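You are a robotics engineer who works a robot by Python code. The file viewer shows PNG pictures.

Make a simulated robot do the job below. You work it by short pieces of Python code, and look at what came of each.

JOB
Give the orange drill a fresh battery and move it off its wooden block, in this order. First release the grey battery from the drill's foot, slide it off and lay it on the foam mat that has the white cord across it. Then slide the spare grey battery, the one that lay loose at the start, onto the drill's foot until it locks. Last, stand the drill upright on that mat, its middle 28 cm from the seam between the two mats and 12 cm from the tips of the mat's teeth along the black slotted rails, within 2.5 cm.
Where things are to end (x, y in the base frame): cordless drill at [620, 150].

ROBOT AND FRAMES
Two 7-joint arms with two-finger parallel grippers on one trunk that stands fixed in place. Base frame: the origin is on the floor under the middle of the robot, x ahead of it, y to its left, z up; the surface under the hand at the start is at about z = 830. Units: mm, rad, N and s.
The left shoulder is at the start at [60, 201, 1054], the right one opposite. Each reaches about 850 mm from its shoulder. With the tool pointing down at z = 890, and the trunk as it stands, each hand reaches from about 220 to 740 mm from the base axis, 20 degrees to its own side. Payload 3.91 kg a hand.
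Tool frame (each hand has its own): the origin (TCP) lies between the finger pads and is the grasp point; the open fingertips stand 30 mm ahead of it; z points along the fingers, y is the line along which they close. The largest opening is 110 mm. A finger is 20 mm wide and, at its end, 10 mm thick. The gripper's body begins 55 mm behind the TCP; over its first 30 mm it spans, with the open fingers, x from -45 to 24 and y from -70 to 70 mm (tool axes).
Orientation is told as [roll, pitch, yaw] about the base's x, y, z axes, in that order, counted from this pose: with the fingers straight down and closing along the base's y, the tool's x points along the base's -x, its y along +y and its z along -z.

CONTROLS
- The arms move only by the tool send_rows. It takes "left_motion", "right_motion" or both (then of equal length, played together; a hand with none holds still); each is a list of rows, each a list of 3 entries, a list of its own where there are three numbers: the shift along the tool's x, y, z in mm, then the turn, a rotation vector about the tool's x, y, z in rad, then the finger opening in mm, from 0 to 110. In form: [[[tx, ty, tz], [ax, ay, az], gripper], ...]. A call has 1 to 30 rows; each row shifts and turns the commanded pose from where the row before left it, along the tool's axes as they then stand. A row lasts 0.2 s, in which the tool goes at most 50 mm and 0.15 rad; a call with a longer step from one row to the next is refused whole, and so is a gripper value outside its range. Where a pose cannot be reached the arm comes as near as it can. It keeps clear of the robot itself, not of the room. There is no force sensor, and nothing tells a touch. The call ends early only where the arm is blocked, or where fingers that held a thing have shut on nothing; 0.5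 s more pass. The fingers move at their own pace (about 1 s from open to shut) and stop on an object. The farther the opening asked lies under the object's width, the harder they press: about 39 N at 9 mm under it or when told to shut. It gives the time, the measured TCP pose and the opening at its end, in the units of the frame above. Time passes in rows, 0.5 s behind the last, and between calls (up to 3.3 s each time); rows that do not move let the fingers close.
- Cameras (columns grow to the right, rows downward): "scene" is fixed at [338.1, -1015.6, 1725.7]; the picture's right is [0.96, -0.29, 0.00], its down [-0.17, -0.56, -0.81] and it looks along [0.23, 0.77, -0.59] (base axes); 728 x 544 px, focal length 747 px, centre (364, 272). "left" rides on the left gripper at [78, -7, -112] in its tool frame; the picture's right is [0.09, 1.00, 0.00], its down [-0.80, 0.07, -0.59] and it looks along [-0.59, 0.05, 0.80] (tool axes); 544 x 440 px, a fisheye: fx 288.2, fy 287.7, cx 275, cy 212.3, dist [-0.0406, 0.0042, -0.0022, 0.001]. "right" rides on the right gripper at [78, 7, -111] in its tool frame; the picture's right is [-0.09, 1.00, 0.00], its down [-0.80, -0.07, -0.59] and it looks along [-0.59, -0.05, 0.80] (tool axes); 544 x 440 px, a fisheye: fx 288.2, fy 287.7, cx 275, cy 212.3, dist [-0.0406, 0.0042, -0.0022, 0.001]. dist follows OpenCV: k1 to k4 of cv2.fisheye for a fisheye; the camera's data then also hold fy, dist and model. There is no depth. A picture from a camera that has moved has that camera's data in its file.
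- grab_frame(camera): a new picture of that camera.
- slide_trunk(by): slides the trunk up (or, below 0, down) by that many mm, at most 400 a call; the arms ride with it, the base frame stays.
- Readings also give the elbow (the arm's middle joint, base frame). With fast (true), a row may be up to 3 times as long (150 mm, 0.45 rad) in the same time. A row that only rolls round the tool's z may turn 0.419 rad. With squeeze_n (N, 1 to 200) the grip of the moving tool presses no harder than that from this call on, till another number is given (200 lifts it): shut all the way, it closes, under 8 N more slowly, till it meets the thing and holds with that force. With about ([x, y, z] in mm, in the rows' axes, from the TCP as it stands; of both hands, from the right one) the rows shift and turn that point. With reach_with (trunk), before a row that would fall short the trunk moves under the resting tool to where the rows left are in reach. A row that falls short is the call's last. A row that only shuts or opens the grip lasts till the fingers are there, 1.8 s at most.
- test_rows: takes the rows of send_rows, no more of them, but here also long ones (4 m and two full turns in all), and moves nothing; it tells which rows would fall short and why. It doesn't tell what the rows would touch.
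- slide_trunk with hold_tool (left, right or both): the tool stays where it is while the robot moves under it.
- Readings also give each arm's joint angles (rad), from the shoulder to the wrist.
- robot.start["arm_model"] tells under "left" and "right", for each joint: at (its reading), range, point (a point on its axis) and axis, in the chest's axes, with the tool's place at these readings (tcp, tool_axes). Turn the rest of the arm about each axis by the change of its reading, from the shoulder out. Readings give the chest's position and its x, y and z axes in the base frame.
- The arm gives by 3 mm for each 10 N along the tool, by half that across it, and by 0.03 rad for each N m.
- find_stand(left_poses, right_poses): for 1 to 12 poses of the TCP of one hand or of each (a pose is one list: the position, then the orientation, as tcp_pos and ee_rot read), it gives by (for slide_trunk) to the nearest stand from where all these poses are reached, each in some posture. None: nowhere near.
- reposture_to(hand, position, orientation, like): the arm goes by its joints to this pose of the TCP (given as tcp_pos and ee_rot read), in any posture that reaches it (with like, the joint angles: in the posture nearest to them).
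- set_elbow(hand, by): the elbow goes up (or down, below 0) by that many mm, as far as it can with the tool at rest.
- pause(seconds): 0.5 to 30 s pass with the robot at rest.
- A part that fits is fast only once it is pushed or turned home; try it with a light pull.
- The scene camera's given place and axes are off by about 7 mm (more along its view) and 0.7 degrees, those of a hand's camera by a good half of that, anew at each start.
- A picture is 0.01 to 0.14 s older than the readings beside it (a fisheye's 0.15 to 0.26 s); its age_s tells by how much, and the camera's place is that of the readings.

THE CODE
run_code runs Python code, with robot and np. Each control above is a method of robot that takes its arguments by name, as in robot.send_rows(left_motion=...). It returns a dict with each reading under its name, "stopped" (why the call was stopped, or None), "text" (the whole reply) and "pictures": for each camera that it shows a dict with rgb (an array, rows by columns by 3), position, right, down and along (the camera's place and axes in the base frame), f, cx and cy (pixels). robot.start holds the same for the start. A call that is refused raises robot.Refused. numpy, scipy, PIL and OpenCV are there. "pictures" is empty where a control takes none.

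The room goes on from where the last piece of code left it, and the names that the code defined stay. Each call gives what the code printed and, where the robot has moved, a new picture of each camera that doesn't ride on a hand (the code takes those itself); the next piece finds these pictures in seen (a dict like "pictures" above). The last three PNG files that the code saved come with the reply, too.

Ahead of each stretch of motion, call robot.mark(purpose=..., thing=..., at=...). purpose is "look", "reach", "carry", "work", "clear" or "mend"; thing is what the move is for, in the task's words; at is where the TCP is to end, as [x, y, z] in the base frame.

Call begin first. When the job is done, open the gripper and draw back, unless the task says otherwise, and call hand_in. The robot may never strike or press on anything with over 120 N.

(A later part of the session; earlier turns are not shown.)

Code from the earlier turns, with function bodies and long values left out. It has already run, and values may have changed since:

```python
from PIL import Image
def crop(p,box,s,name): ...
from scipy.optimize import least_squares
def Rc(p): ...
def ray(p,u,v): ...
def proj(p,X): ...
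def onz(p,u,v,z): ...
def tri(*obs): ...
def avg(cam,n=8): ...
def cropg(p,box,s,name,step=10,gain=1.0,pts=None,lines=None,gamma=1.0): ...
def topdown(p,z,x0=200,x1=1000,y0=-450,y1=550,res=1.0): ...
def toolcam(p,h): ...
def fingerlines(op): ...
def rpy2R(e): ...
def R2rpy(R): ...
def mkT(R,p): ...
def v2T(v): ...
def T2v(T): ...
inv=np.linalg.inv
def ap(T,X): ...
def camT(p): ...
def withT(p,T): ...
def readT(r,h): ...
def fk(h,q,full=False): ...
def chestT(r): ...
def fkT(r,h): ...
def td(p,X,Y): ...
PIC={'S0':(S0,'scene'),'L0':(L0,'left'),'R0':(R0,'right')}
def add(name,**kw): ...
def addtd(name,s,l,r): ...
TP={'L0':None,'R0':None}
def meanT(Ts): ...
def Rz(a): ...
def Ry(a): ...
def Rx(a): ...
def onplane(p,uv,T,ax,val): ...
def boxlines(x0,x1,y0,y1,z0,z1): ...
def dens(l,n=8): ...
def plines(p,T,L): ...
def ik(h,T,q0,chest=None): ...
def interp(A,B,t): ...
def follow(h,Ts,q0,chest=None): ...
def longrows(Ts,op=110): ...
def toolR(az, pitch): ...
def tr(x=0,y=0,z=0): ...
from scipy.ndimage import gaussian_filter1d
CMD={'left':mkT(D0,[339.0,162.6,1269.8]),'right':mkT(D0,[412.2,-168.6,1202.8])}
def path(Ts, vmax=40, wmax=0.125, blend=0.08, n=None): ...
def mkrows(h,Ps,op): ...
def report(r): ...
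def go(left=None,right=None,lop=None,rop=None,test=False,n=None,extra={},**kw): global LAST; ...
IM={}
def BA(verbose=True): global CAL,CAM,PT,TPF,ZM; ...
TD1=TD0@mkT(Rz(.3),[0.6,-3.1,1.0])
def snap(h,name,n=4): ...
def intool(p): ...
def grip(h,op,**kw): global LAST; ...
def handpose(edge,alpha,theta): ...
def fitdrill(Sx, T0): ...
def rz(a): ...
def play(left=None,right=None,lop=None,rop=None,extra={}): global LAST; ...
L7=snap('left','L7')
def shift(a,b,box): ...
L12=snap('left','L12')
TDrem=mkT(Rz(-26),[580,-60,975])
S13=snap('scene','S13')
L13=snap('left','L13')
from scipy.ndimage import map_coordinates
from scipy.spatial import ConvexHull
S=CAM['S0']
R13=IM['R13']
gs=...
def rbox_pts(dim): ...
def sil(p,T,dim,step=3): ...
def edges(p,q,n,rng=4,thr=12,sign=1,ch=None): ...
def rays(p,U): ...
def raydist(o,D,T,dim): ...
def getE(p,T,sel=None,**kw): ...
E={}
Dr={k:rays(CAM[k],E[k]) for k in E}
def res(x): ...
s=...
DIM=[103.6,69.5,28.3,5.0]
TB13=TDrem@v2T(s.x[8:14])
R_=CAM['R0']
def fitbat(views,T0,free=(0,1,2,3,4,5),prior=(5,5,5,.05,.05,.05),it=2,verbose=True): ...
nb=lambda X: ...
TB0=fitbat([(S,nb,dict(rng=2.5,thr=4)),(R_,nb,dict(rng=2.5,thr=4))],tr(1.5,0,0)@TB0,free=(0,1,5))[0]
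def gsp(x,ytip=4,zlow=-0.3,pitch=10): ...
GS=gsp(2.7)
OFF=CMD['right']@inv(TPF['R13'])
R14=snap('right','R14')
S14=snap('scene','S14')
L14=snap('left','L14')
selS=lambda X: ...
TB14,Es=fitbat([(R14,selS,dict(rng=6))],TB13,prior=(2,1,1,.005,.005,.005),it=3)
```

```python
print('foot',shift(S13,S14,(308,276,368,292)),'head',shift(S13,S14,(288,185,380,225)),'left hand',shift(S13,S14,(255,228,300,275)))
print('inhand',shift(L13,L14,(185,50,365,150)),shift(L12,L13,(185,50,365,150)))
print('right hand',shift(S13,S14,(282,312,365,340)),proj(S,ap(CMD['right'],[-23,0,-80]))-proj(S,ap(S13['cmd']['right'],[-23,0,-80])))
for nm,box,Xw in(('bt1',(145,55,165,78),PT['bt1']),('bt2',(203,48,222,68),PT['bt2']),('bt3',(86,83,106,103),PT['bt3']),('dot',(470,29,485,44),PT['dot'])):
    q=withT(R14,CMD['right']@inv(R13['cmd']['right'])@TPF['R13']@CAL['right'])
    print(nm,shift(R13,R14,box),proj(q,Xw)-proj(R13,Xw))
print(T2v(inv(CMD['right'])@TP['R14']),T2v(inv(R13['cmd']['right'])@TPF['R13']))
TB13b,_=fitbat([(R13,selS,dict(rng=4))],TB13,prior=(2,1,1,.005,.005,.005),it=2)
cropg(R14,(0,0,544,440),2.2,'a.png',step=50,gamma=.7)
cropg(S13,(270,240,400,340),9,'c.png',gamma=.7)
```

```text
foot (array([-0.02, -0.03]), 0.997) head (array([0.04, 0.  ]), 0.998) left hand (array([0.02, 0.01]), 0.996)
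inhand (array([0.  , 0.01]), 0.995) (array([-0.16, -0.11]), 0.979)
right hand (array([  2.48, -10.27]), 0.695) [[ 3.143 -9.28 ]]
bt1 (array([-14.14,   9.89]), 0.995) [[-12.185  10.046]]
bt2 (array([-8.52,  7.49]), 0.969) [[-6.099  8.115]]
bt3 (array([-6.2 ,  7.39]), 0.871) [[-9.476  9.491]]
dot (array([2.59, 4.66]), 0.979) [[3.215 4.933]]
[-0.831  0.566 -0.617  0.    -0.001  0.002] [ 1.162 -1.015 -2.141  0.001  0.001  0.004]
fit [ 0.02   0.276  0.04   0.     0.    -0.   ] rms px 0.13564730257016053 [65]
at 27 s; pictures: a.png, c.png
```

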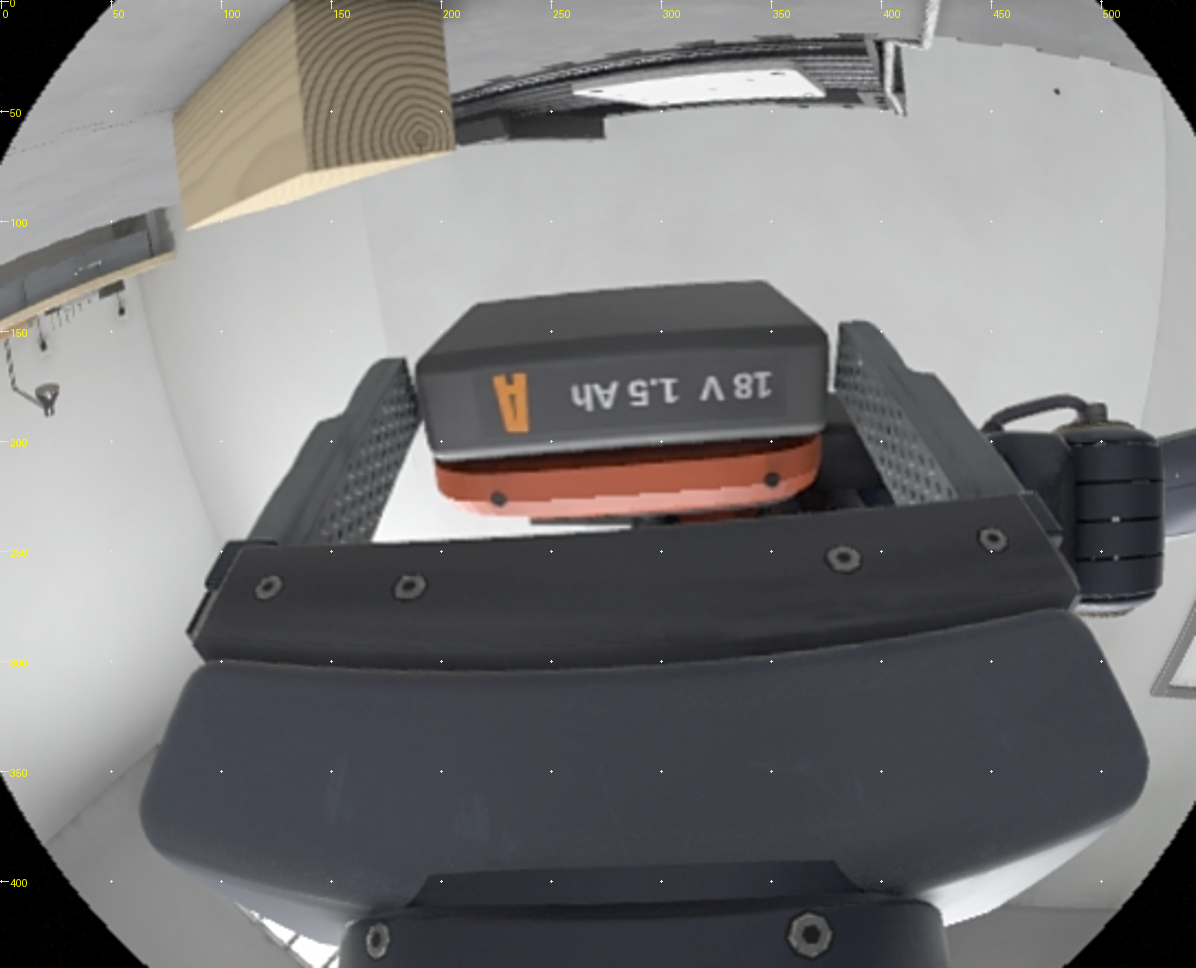

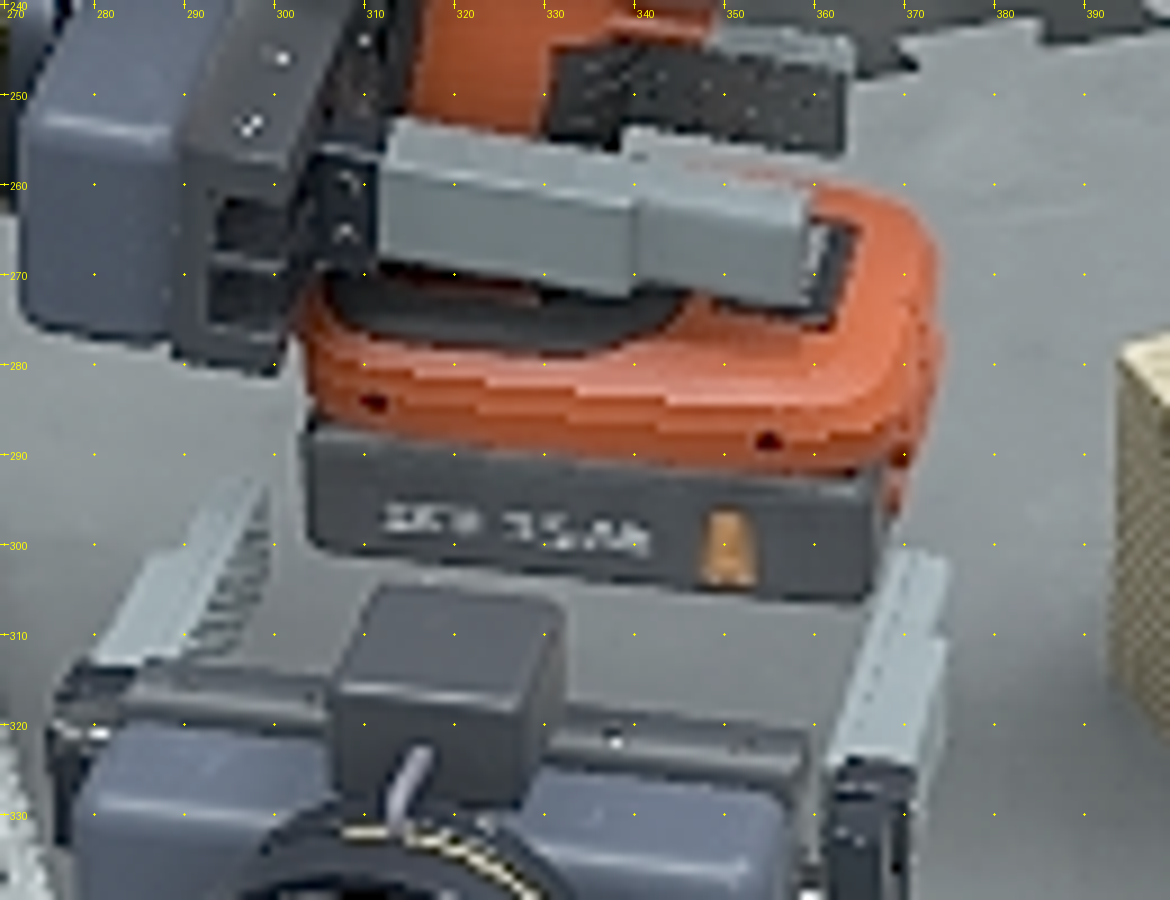

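```python
def bmove(h,TB,d,T=None):
    return tr(*(TB[:3,:3]@np.array(d,float)))@(CMD[h] if T is None else T)
tn=np.tan(np.radians(10))
Ps=[bmove('right',TB14,[x,y,-y*tn-.3]) for x,y in[(4.2,.5),(5.2,1.5),(5.2,5),(5.0,12),(4.6,21),(4.4,28),(4.3,30.5)]]
r=play(right=Ps)
R15=snap('right','R15'); S15=snap('scene','S15'); L15=snap('left','L15')
print('foot',shift(S13,S15,(308,276,368,288)),'head',shift(S13,S15,(288,185,380,225)),'inhand',shift(L13,L15,(185,50,365,150)))
TB15,Es=fitbat([(R15,lambda X:(X[:,2]<7)&(X[:,1]>0),dict(rng=6))],TB14,prior=(2,2,2,.005,.005,.005),it=3)
print('now',T2v(inv(GS)@inv(TB15)@TP['R15']))
cropg(R15,(130,100,430,260),4.5,'b.png',gamma=.5,pts=Es[0],lines=[sil(R15,TB15,DIM)[0]])
cropg(S15,(270,240,400,340),9,'c.png',gamma=.7)
```

```text
left cmd [ 587.1  -63.6 1049.2] read-cmd [ 0.5 -0.3  0.4] [ 0.002 -0.005  0.002] fk-cmd [-1.8 -0.1 -0.3] [ 0.003 -0.006  0.   ] op 35.7 
   q [0.117, 1.002, 0.78, 1.88, 0.138, -0.949, 2.107] elbow [341.4, 294.8, 1213.3]
right cmd [575.7 -80.2 985.7] read-cmd [-2.3  0.4 -0.2] [0.001 0.002 0.002] fk-cmd [-3.8  1.3  0.2] [0.002 0.    0.002] op 110.0 
   q [0.202, 0.785, 0.063, 1.703, 1.489, 0.949, -2.552] elbow [295.3, -331.1, 1262.3]
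t 28.8 stopped None chest [2.1, 0.7, 1052.6]
foot (array([ 0.59, -0.38]), 0.914) head (array([-0.73, -0.01]), 0.948) inhand (array([0.7 , 0.06]), 0.957)
fit [-0.091  0.293 -0.545  0.002 -0.012 -0.001] rms px 0.2230174675543946 [65]
now [ 4.22  -0.255  0.687 -0.005  0.001  0.009]
at 29 s; pictures: scene, b.png, c.png
```

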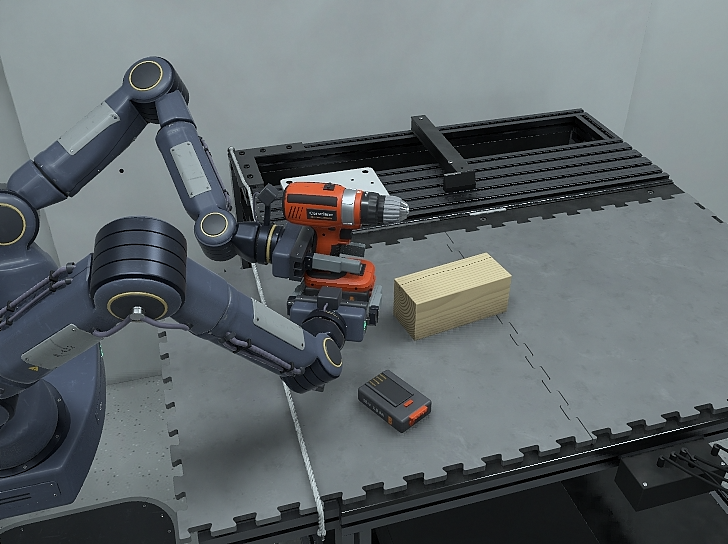

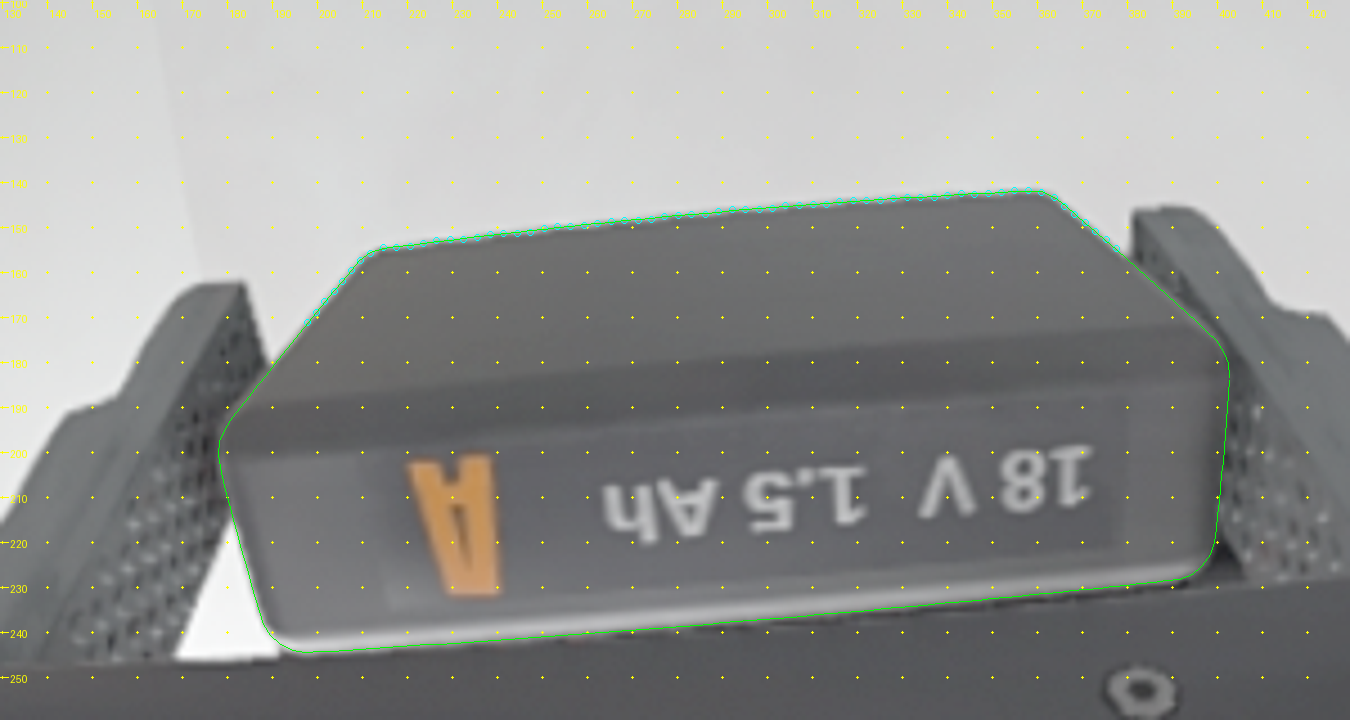

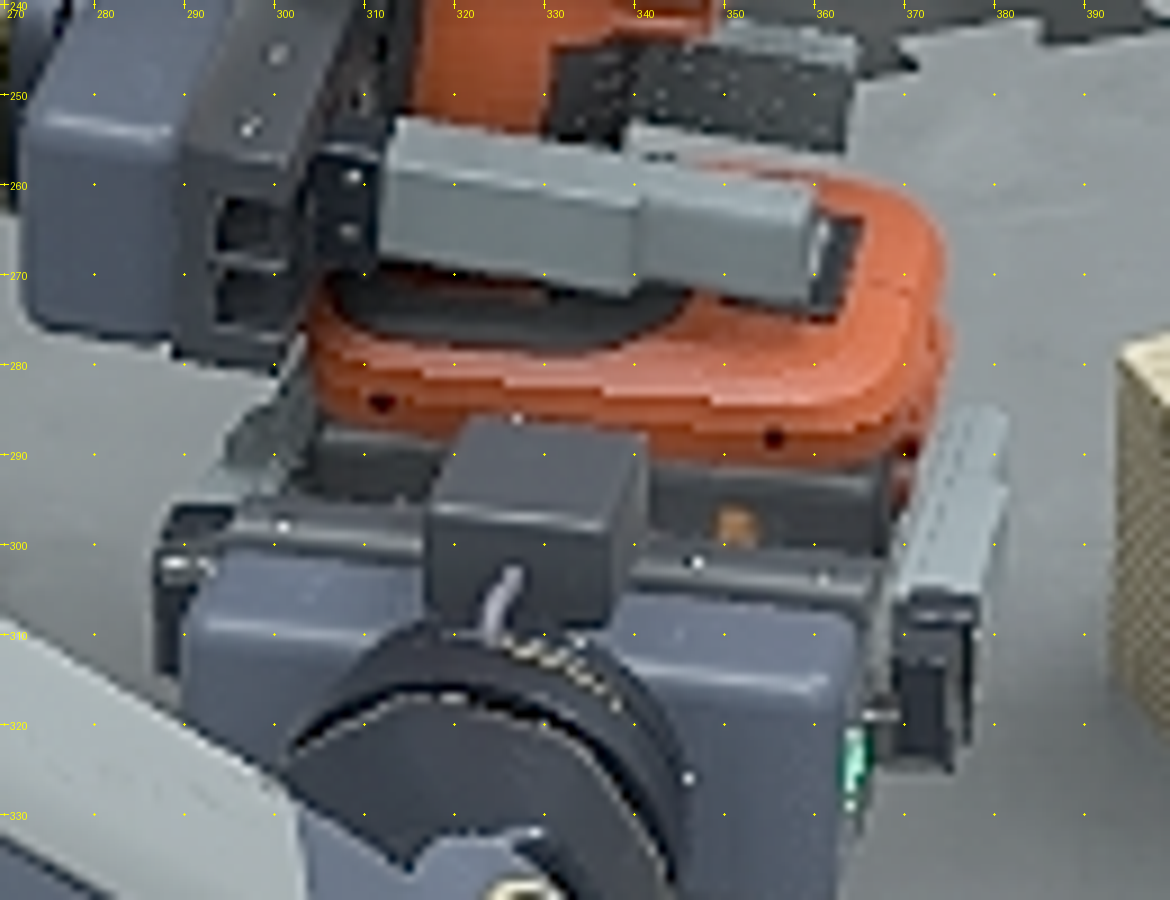

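```python
robot.mark(purpose='work',thing='release button of the grey battery',at=(TB15@gsp(0.5))[:3,3].tolist())
Ps=[bmove('right',TB15,d) for d in[(-1.3,0,2.0),(-1.6,0,4.2),(-2.0,0,4.2),(-3.4,0,4.2),(-3.9,0,4.2)]]
r=play(right=Ps,rop=[110,110,90,90,90])
R16=snap('right','R16'); S16=snap('scene','S16'); L16=snap('left','L16')
print('foot',shift(S13,S16,(308,276,368,284)),'head',shift(S13,S16,(288,185,380,225)),'inhand',shift(L13,L16,(185,50,365,150)))
TB16,Es=fitbat([(R16,lambda X:(X[:,2]<7)&(X[:,1]>5),dict(rng=7))],TB15,prior=(2,2,2,.005,.005,.005),it=3)
print('now',T2v(inv(GS)@inv(TB16)@TP['R16']))
cropg(R16,(130,100,430,260),4.5,'b.png',gamma=.5,pts=Es[0],lines=[sil(R16,TB16,DIM)[0]])
cropg(S16,(270,240,400,340),9,'c.png',gamma=.7)
```

```text
left cmd [ 587.1  -63.6 1049.2] read-cmd [-0.1 -0.6  0.9] [-0.001 -0.002  0.   ] fk-cmd [-2.6  0.3  0.1] [ 0.001 -0.004  0.   ] op 35.7 
   q [0.119, 1.0, 0.782, 1.883, 0.14, -0.949, 2.108] elbow [342.5, 297.2, 1213.4]
right cmd [572.1 -78.4 989.9] read-cmd [-2.9 -0.7  0.8] [ 0.003  0.006 -0.   ] fk-cmd [-4.3 -0.  -0.2] [ 0.003  0.006 -0.003] op 104.8 
   q [0.201, 0.768, 0.066, 1.723, 1.496, 0.942, -2.55] elbow [289.7, -331.4, 1266.4]
t 30.8 stopped None chest [2.0, 0.6, 1052.6]
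foot (array([-0.44, -0.05]), 0.974) head (array([-0.43,  0.34]), 0.956) inhand (array([0.82, 0.35]), 0.985)
fit [-1.305 -2.605 -0.039  0.001  0.01   0.001] rms px 0.2059885830993992 [63]
now [-0.133  2.234  1.566 -0.     0.003  0.004]
at 31 s; pictures: scene, b.png, c.png
```

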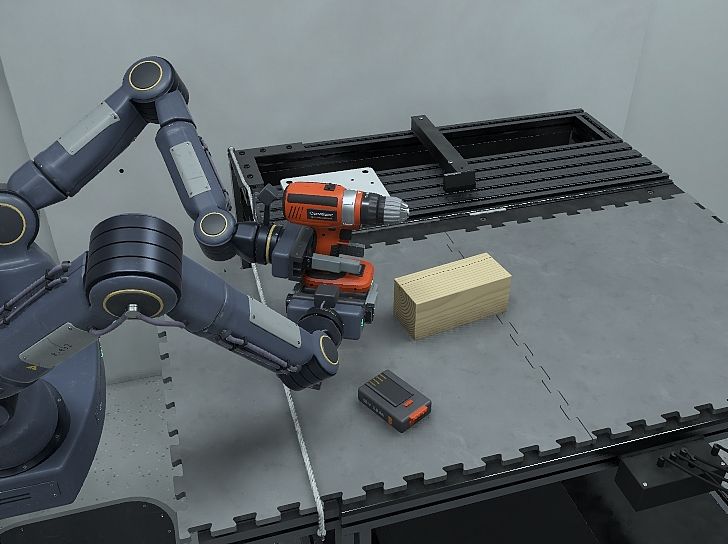

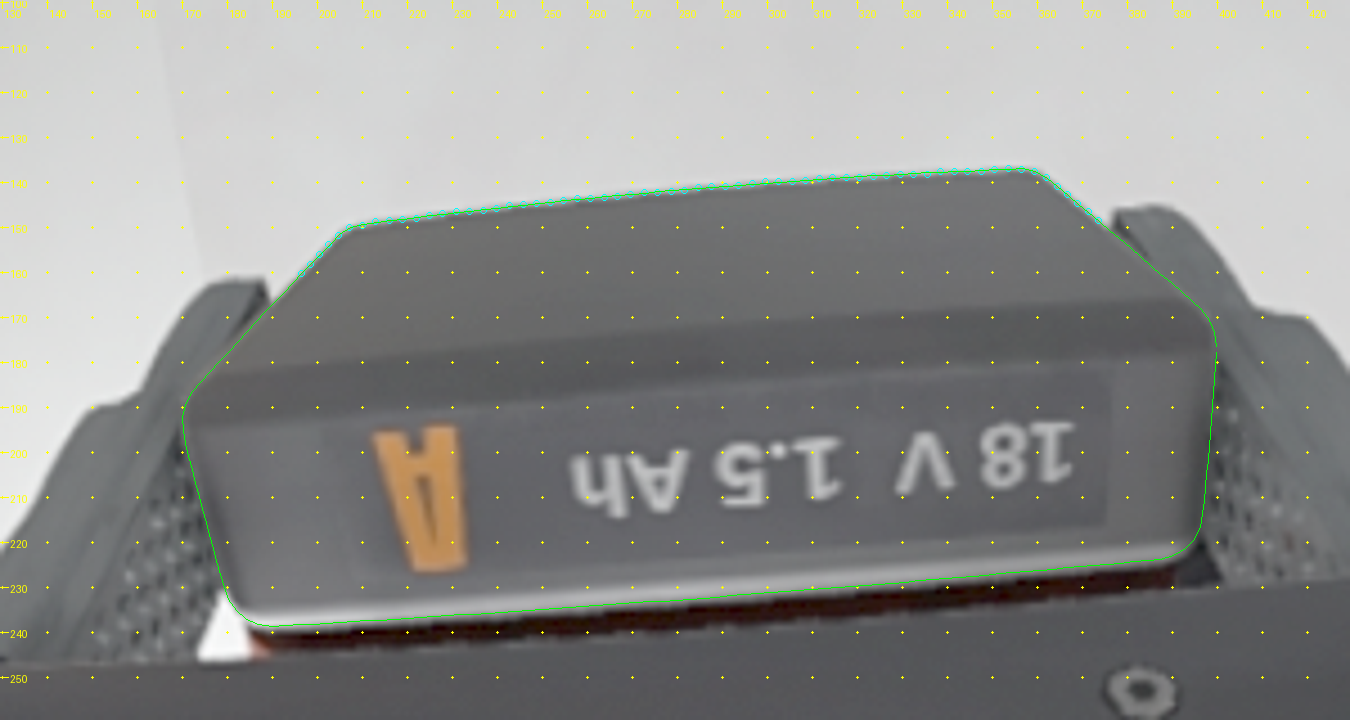

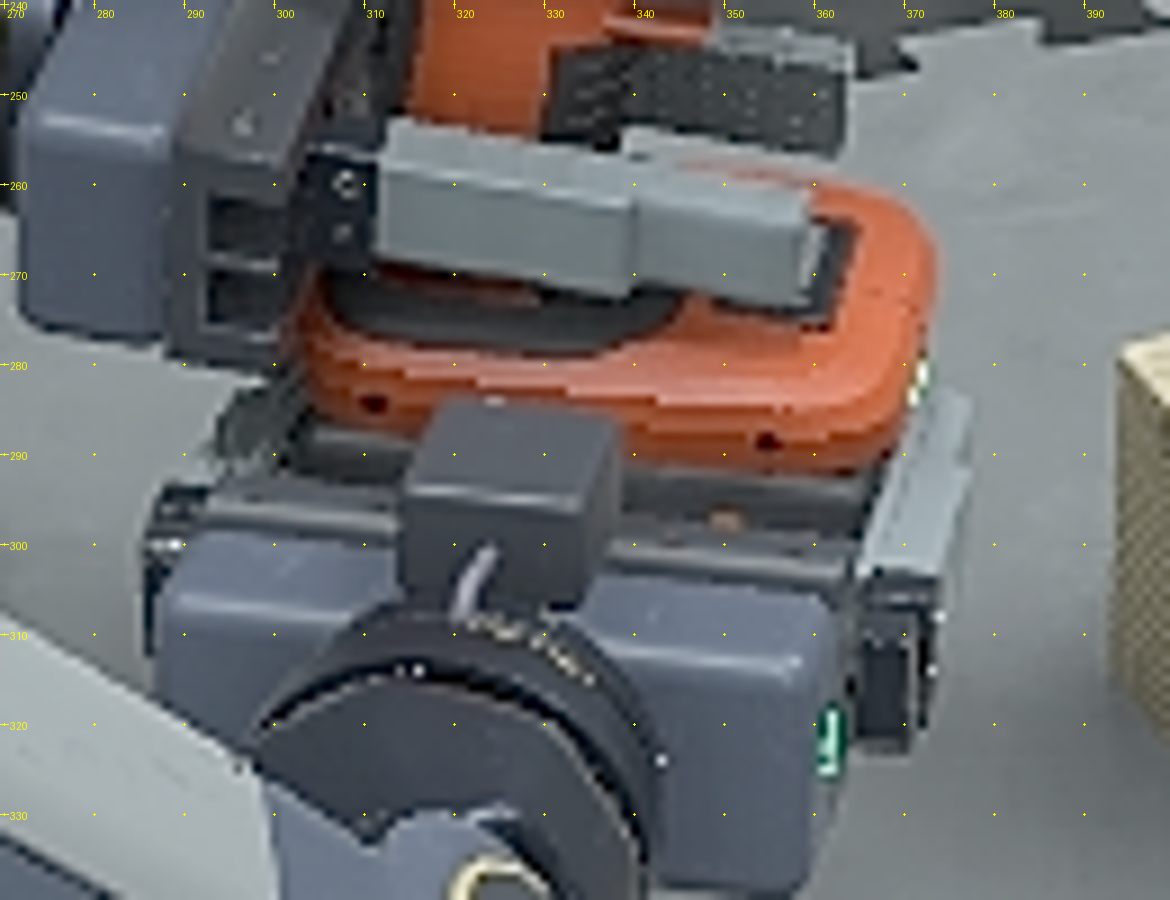

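```python
robot.mark(purpose='work',thing='grey battery on the drill',at=bmove('right',TDrem,(125,0,0))[:3,3].tolist())
TSL=TB13.copy(); C0=CMD['right'].copy()
r=go(right=[bmove('right',TSL,(10,0,0))],n=4)
R17=snap('right','R17'); S17=snap('scene','S17'); L17=snap('left','L17')
print('foot',shift(S13,S17,(308,276,368,284)),'head',shift(S13,S17,(288,185,380,225)),'inhand',shift(L13,L17,(185,50,365,150)),'bat in hand',shift(R16,R17,(200,185,380,230)),'rhand',shift(S16,S17,(300,296,365,325)))
cropg(R17,(130,100,430,260),4.5,'b.png',gamma=.5)
cropg(S17,(270,240,400,340),9,'c.png',gamma=.7)
```

```text
left cmd [ 587.1  -63.6 1049.2] read-cmd [ 2.8 -1.6  0.5] [-0.004 -0.012  0.011] fk-cmd [ 1.7 -0.6  0.5] [-0.004 -0.014  0.009] op 35.7 
   q [0.115, 1.012, 0.78, 1.868, 0.129, -0.958, 2.11] elbow [347.0, 296.2, 1214.1]
right cmd [581.1 -82.8 989.8] read-cmd [-4.3  3.3 -0. ] [-0.    -0.003  0.012] fk-cmd [-7.3  3.3  0.9] [ 0.001 -0.007  0.01 ] op 104.8 
   q [0.201, 0.78, 0.065, 1.691, 1.473, 0.953, -2.536] elbow [294.3, -328.2, 1262.9]
t 32.0 stopped None chest [2.1, 0.6, 1052.6]
foot (array([ 2.79, -0.38]), 0.927) head (array([ 2.05, -0.1 ]), 0.944) inhand (array([0.83, 0.37]), 0.989) bat in hand (array([ 0.07, -0.01]), 0.999) rhand (array([ 4.29, -0.35]), 0.88)
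at 32 s; pictures: scene, b.png, c.png
```

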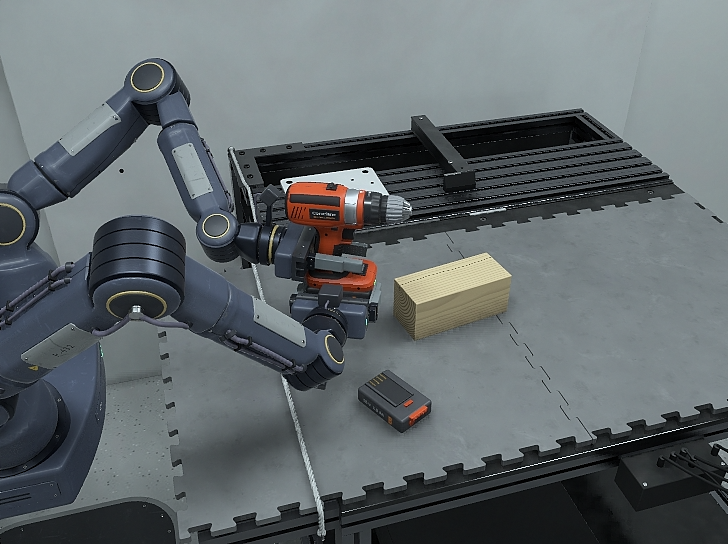

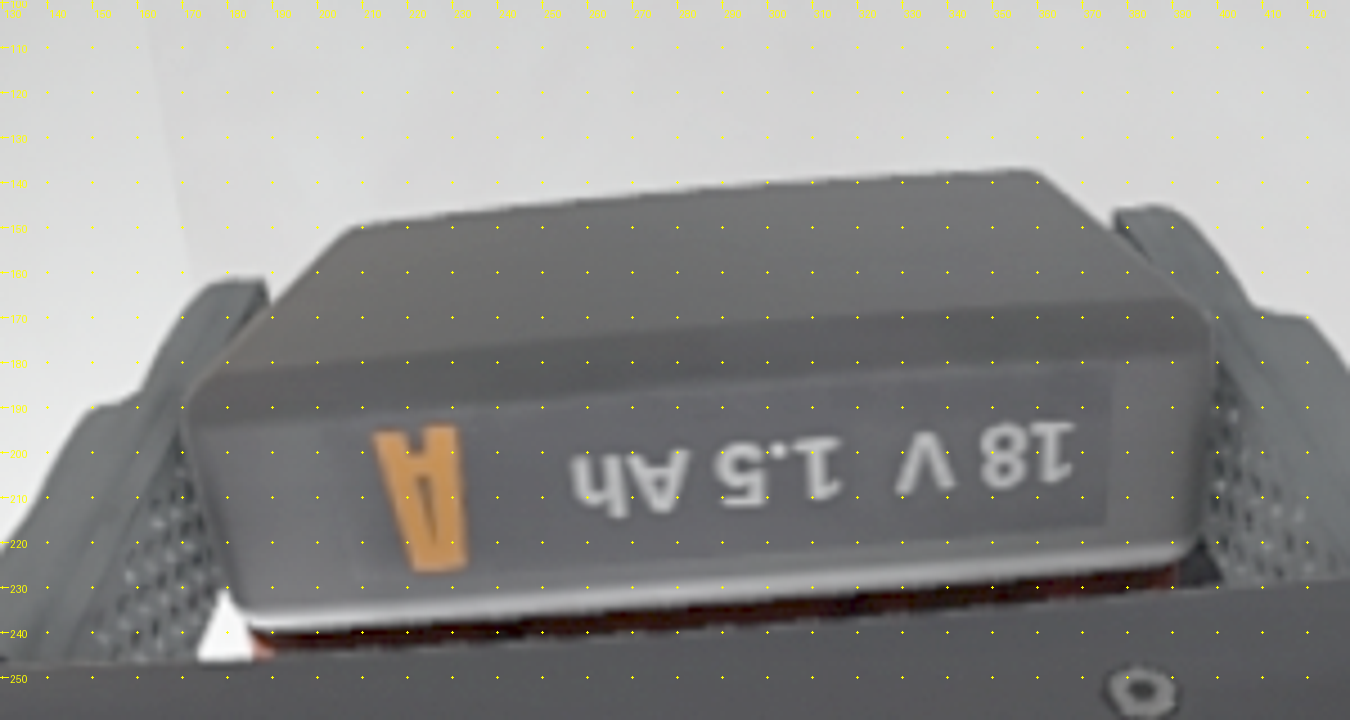

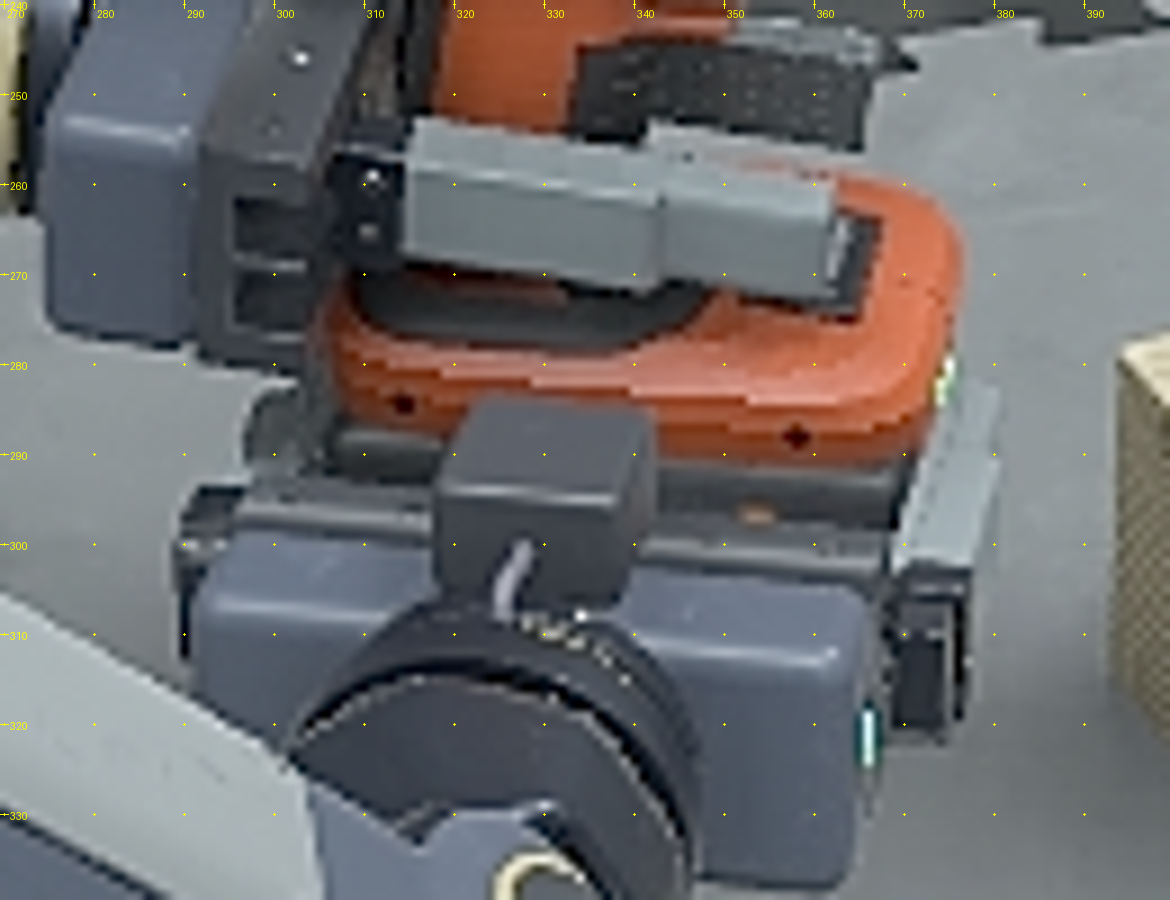

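```python
ims=[]
for p in (S13,S15,S16,S17):
    ims.append(np.array(Image.fromarray(p['rgb'][265:305,358:386]).resize((28*12,40*12),Image.NEAREST)))
Image.fromarray(np.hstack(ims)).save('a.png')
print(S17['rgb'][278:287,372:378].reshape(9,-1))
cropg(R17,(0,0,544,440),2.2,'b.png',step=50,gamma=.7)
cropg(L17,(0,0,544,440),2.2,'c.png',step=50,gamma=.7)
```

```text
[[191  80  47 184  81  49 168  92  63  95  62  42 130 128 122 118 126 128]
 [182  73  40 181  83  52 150  88  58 152 138 114 113 121 112 116 126 126]
 [183  75  42 173  82  50 128  81  51 255 255 249  96 110 101 115 126 127]
 [184  80  46 158  80  44  86  61  22 200 217 187  91 112 101 110 122 124]
 [180  82  47 134  76  34 228 229 182 139 170 136 101 125 115 120 134 136]
 [172  82  49 107  66  25 187 202 158  88 120  94 103 123 119 118 132 136]
 [172  91  63  94  56  26 207 218 189 103 127 114  95 111 112 124 136 142]
 [120  50  28  88  50  33 120 120 108 116 131 129  96 109 114 128 140 146]
 [113  54  38 102  68  59 139 136 134 122 133 136 108 121 126 126 140 146]]
at 32 s; pictures: a.png, b.png, c.png
```

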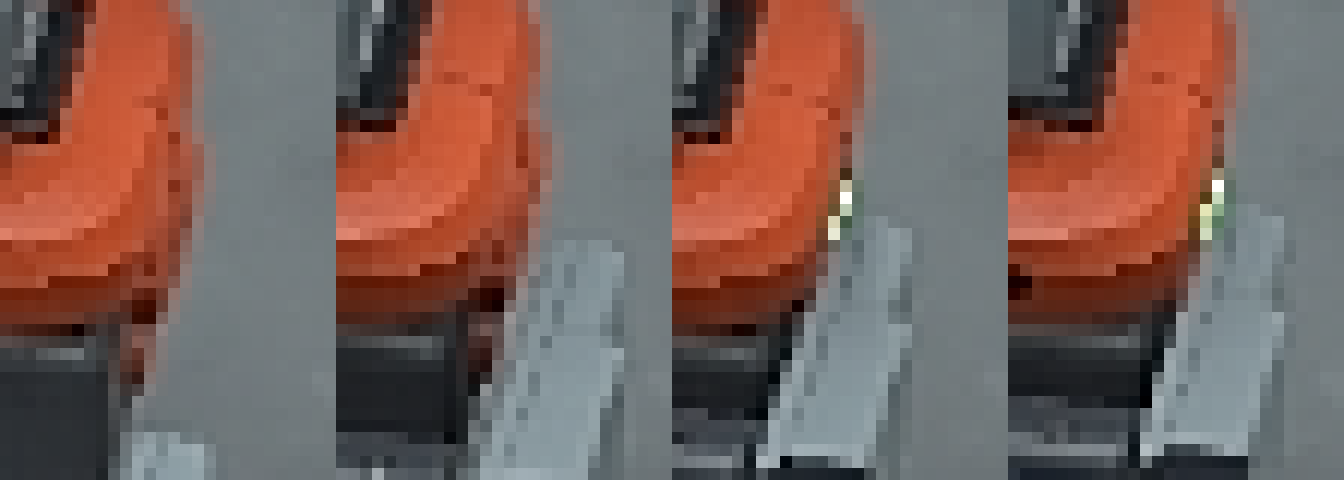

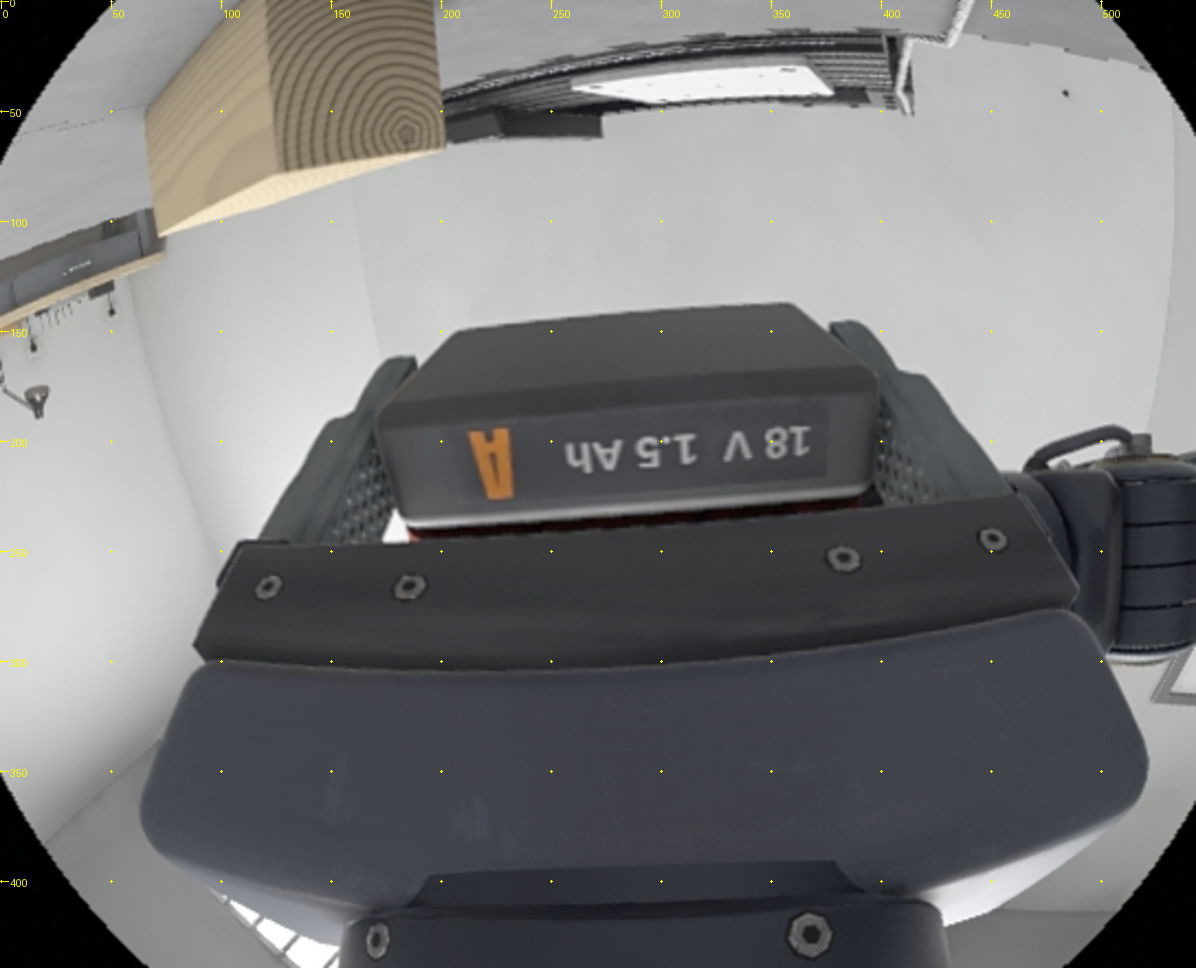

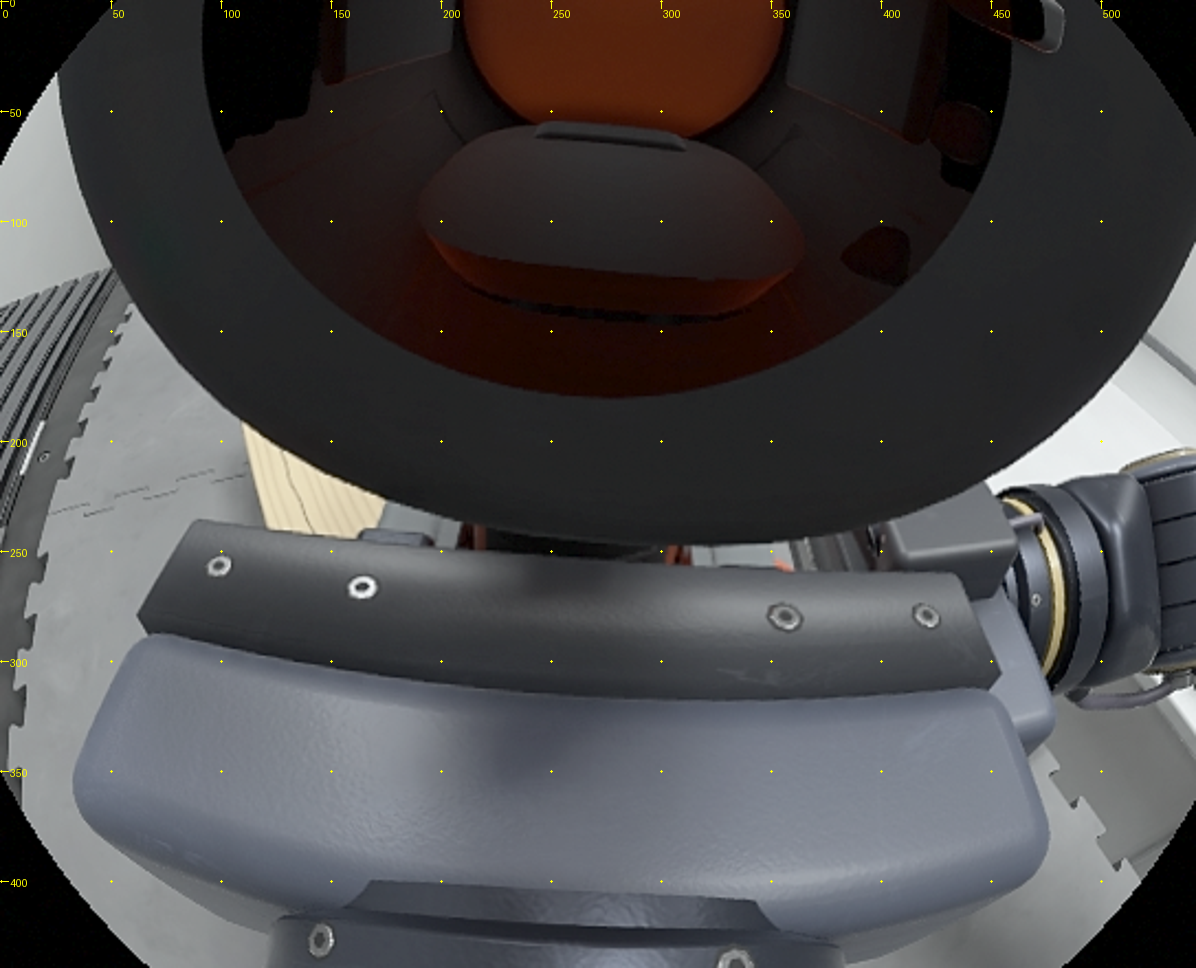

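```python
print([onplane(S,(374.5,282),TSL@tr(x=4.7),0,x) for x in(52,55)])
def slidepose(d,yaw=0,pitch=0,dy=0,dz=0):
    A=TSL@tr(0,-24,15); return A@v2T([d,dy,dz,0,pitch,yaw])@inv(A)@C0
def status(k):
    R=snap('right','R%d'%k); Sx=snap('scene','S%d'%k); L=snap('left','L%d'%k)
    print('foot',shift(S13,Sx,(308,276,368,284)),'head',shift(S13,Sx,(288,185,380,225)),'inhand',shift(L13,L,(185,50,365,150)),'bat in hand',shift(R16,R,(200,185,380,230)))
    cropg(R,(100,100,500,260),3.4,'b.png',gamma=.5)
    cropg(Sx,(270,240,440,350),7.5,'c.png',gamma=.7)
r=go(right=[slidepose(16,-.018,-.006)],n=4)
status(18)
```

```text
[array([52.   , 18.886, 13.908]), array([55.   , -1.328, 28.87 ])]
left cmd [ 587.1  -63.6 1049.2] read-cmd [ 4.9 -2.4  0.5] [-0.003 -0.014  0.009] fk-cmd [ 3.8 -0.6  0.1] [-0.003 -0.018  0.008] op 35.7 
   q [0.115, 1.016, 0.778, 1.861, 0.122, -0.955, 2.11] elbow [345.9, 293.5, 1209.4]
right cmd [586.6 -85.5 989.8] read-cmd [-7.9  4.7  0.9] [-0.001 -0.015  0.027] fk-cmd [-9.9  5.9  1. ] [-0.002 -0.017  0.028] op 104.8 
   q [0.201, 0.785, 0.066, 1.681, 1.473, 0.953, -2.548] elbow [292.6, -328.6, 1265.0]
t 33.0 stopped None chest [2.1, 0.7, 1052.6]
foot (array([-1.22, -0.92]), 0.858) head (array([ 2.23, -0.43]), 0.903) inhand (array([0.65, 0.2 ]), 0.961) bat in hand (array([ 0.12, -0.02]), 0.999)
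at 33 s; pictures: scene, b.png, c.png
```

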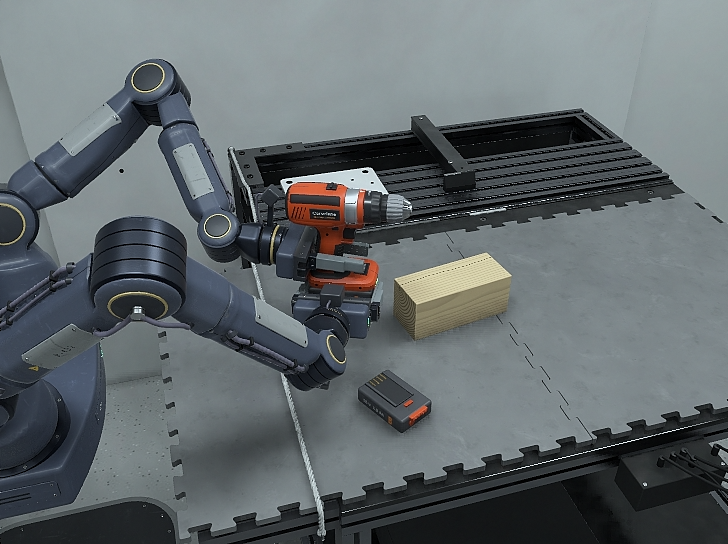

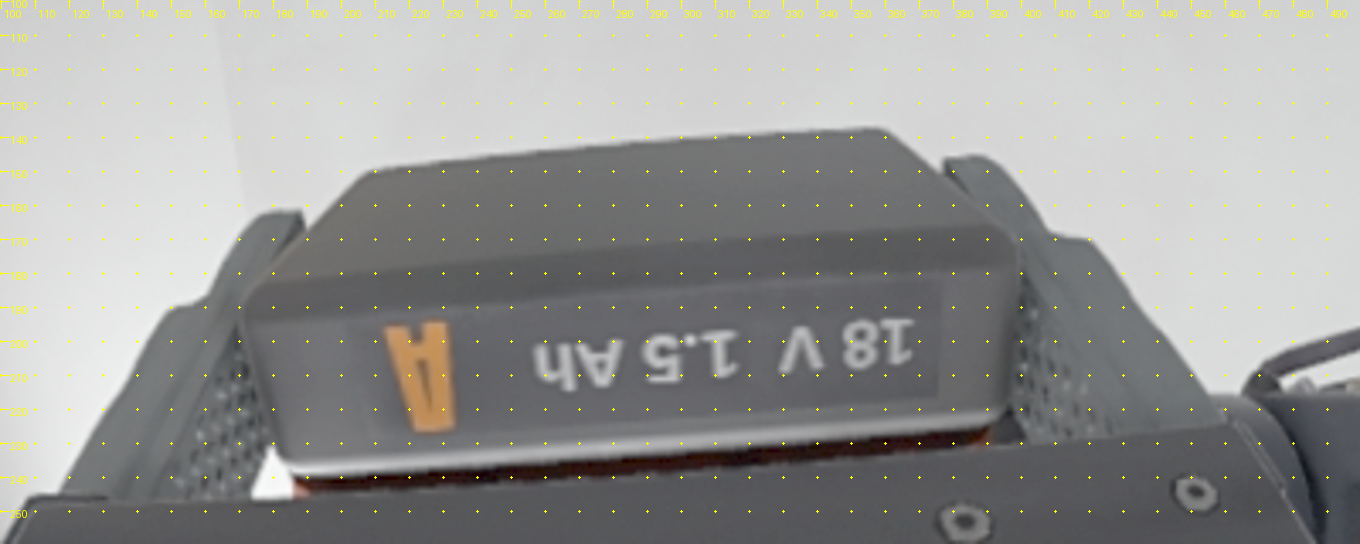

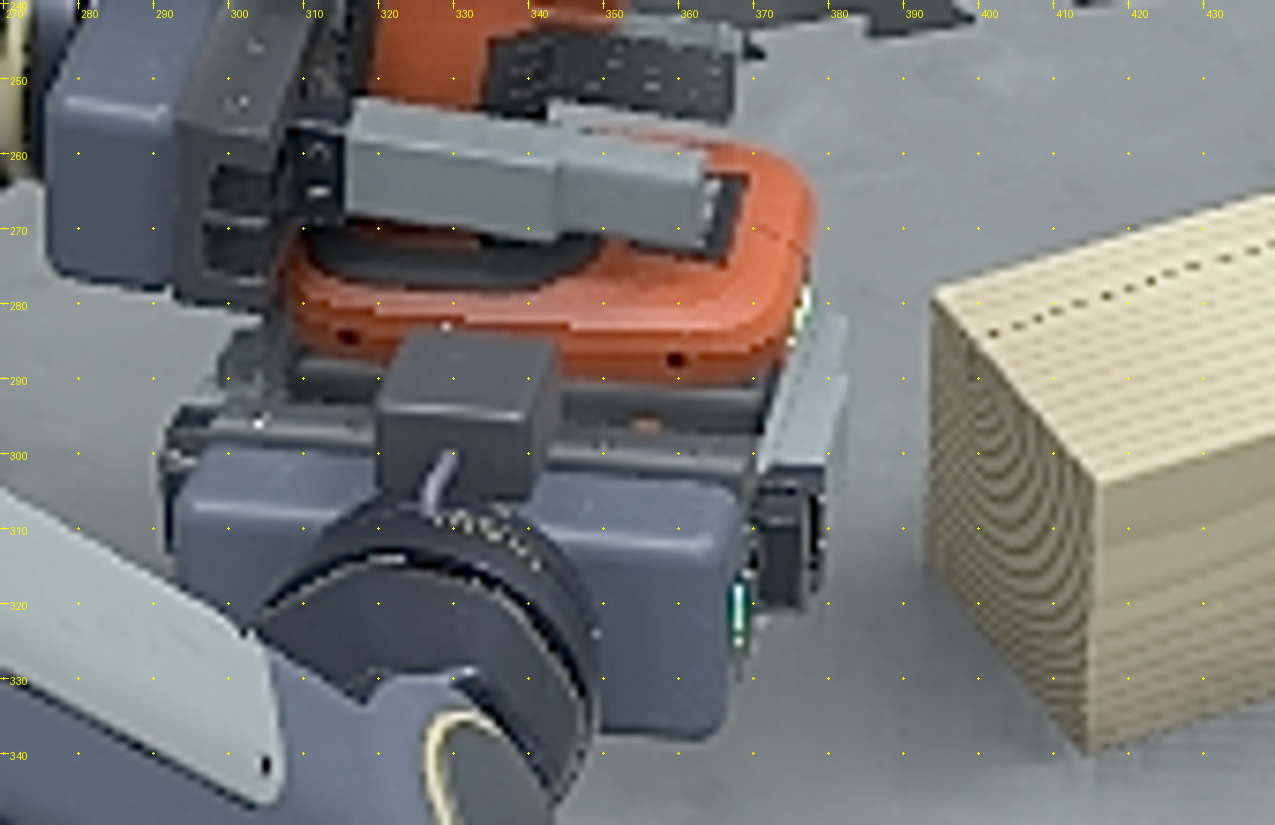

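```python
def strip(ps,box,s,name,gamma=.5):
    ims=[]
    for p in ps:
        cropg(p,box,s,name,gamma=gamma); ims.append(np.array(Image.open(name)))
    Image.fromarray(np.hstack(ims)).save(name)
ps=[IM[k] for k in('R16','R17','R18')]
strip(ps,(372,205,412,240),12,'a.png'); strip(ps,(168,218,208,253),12,'b.png')
strip([IM[k] for k in('S16','S17','S18')],(360,268,388,300),17,'c.png',gamma=.9)
```

```text
at 33 s; pictures: a.png, b.png, c.png
```

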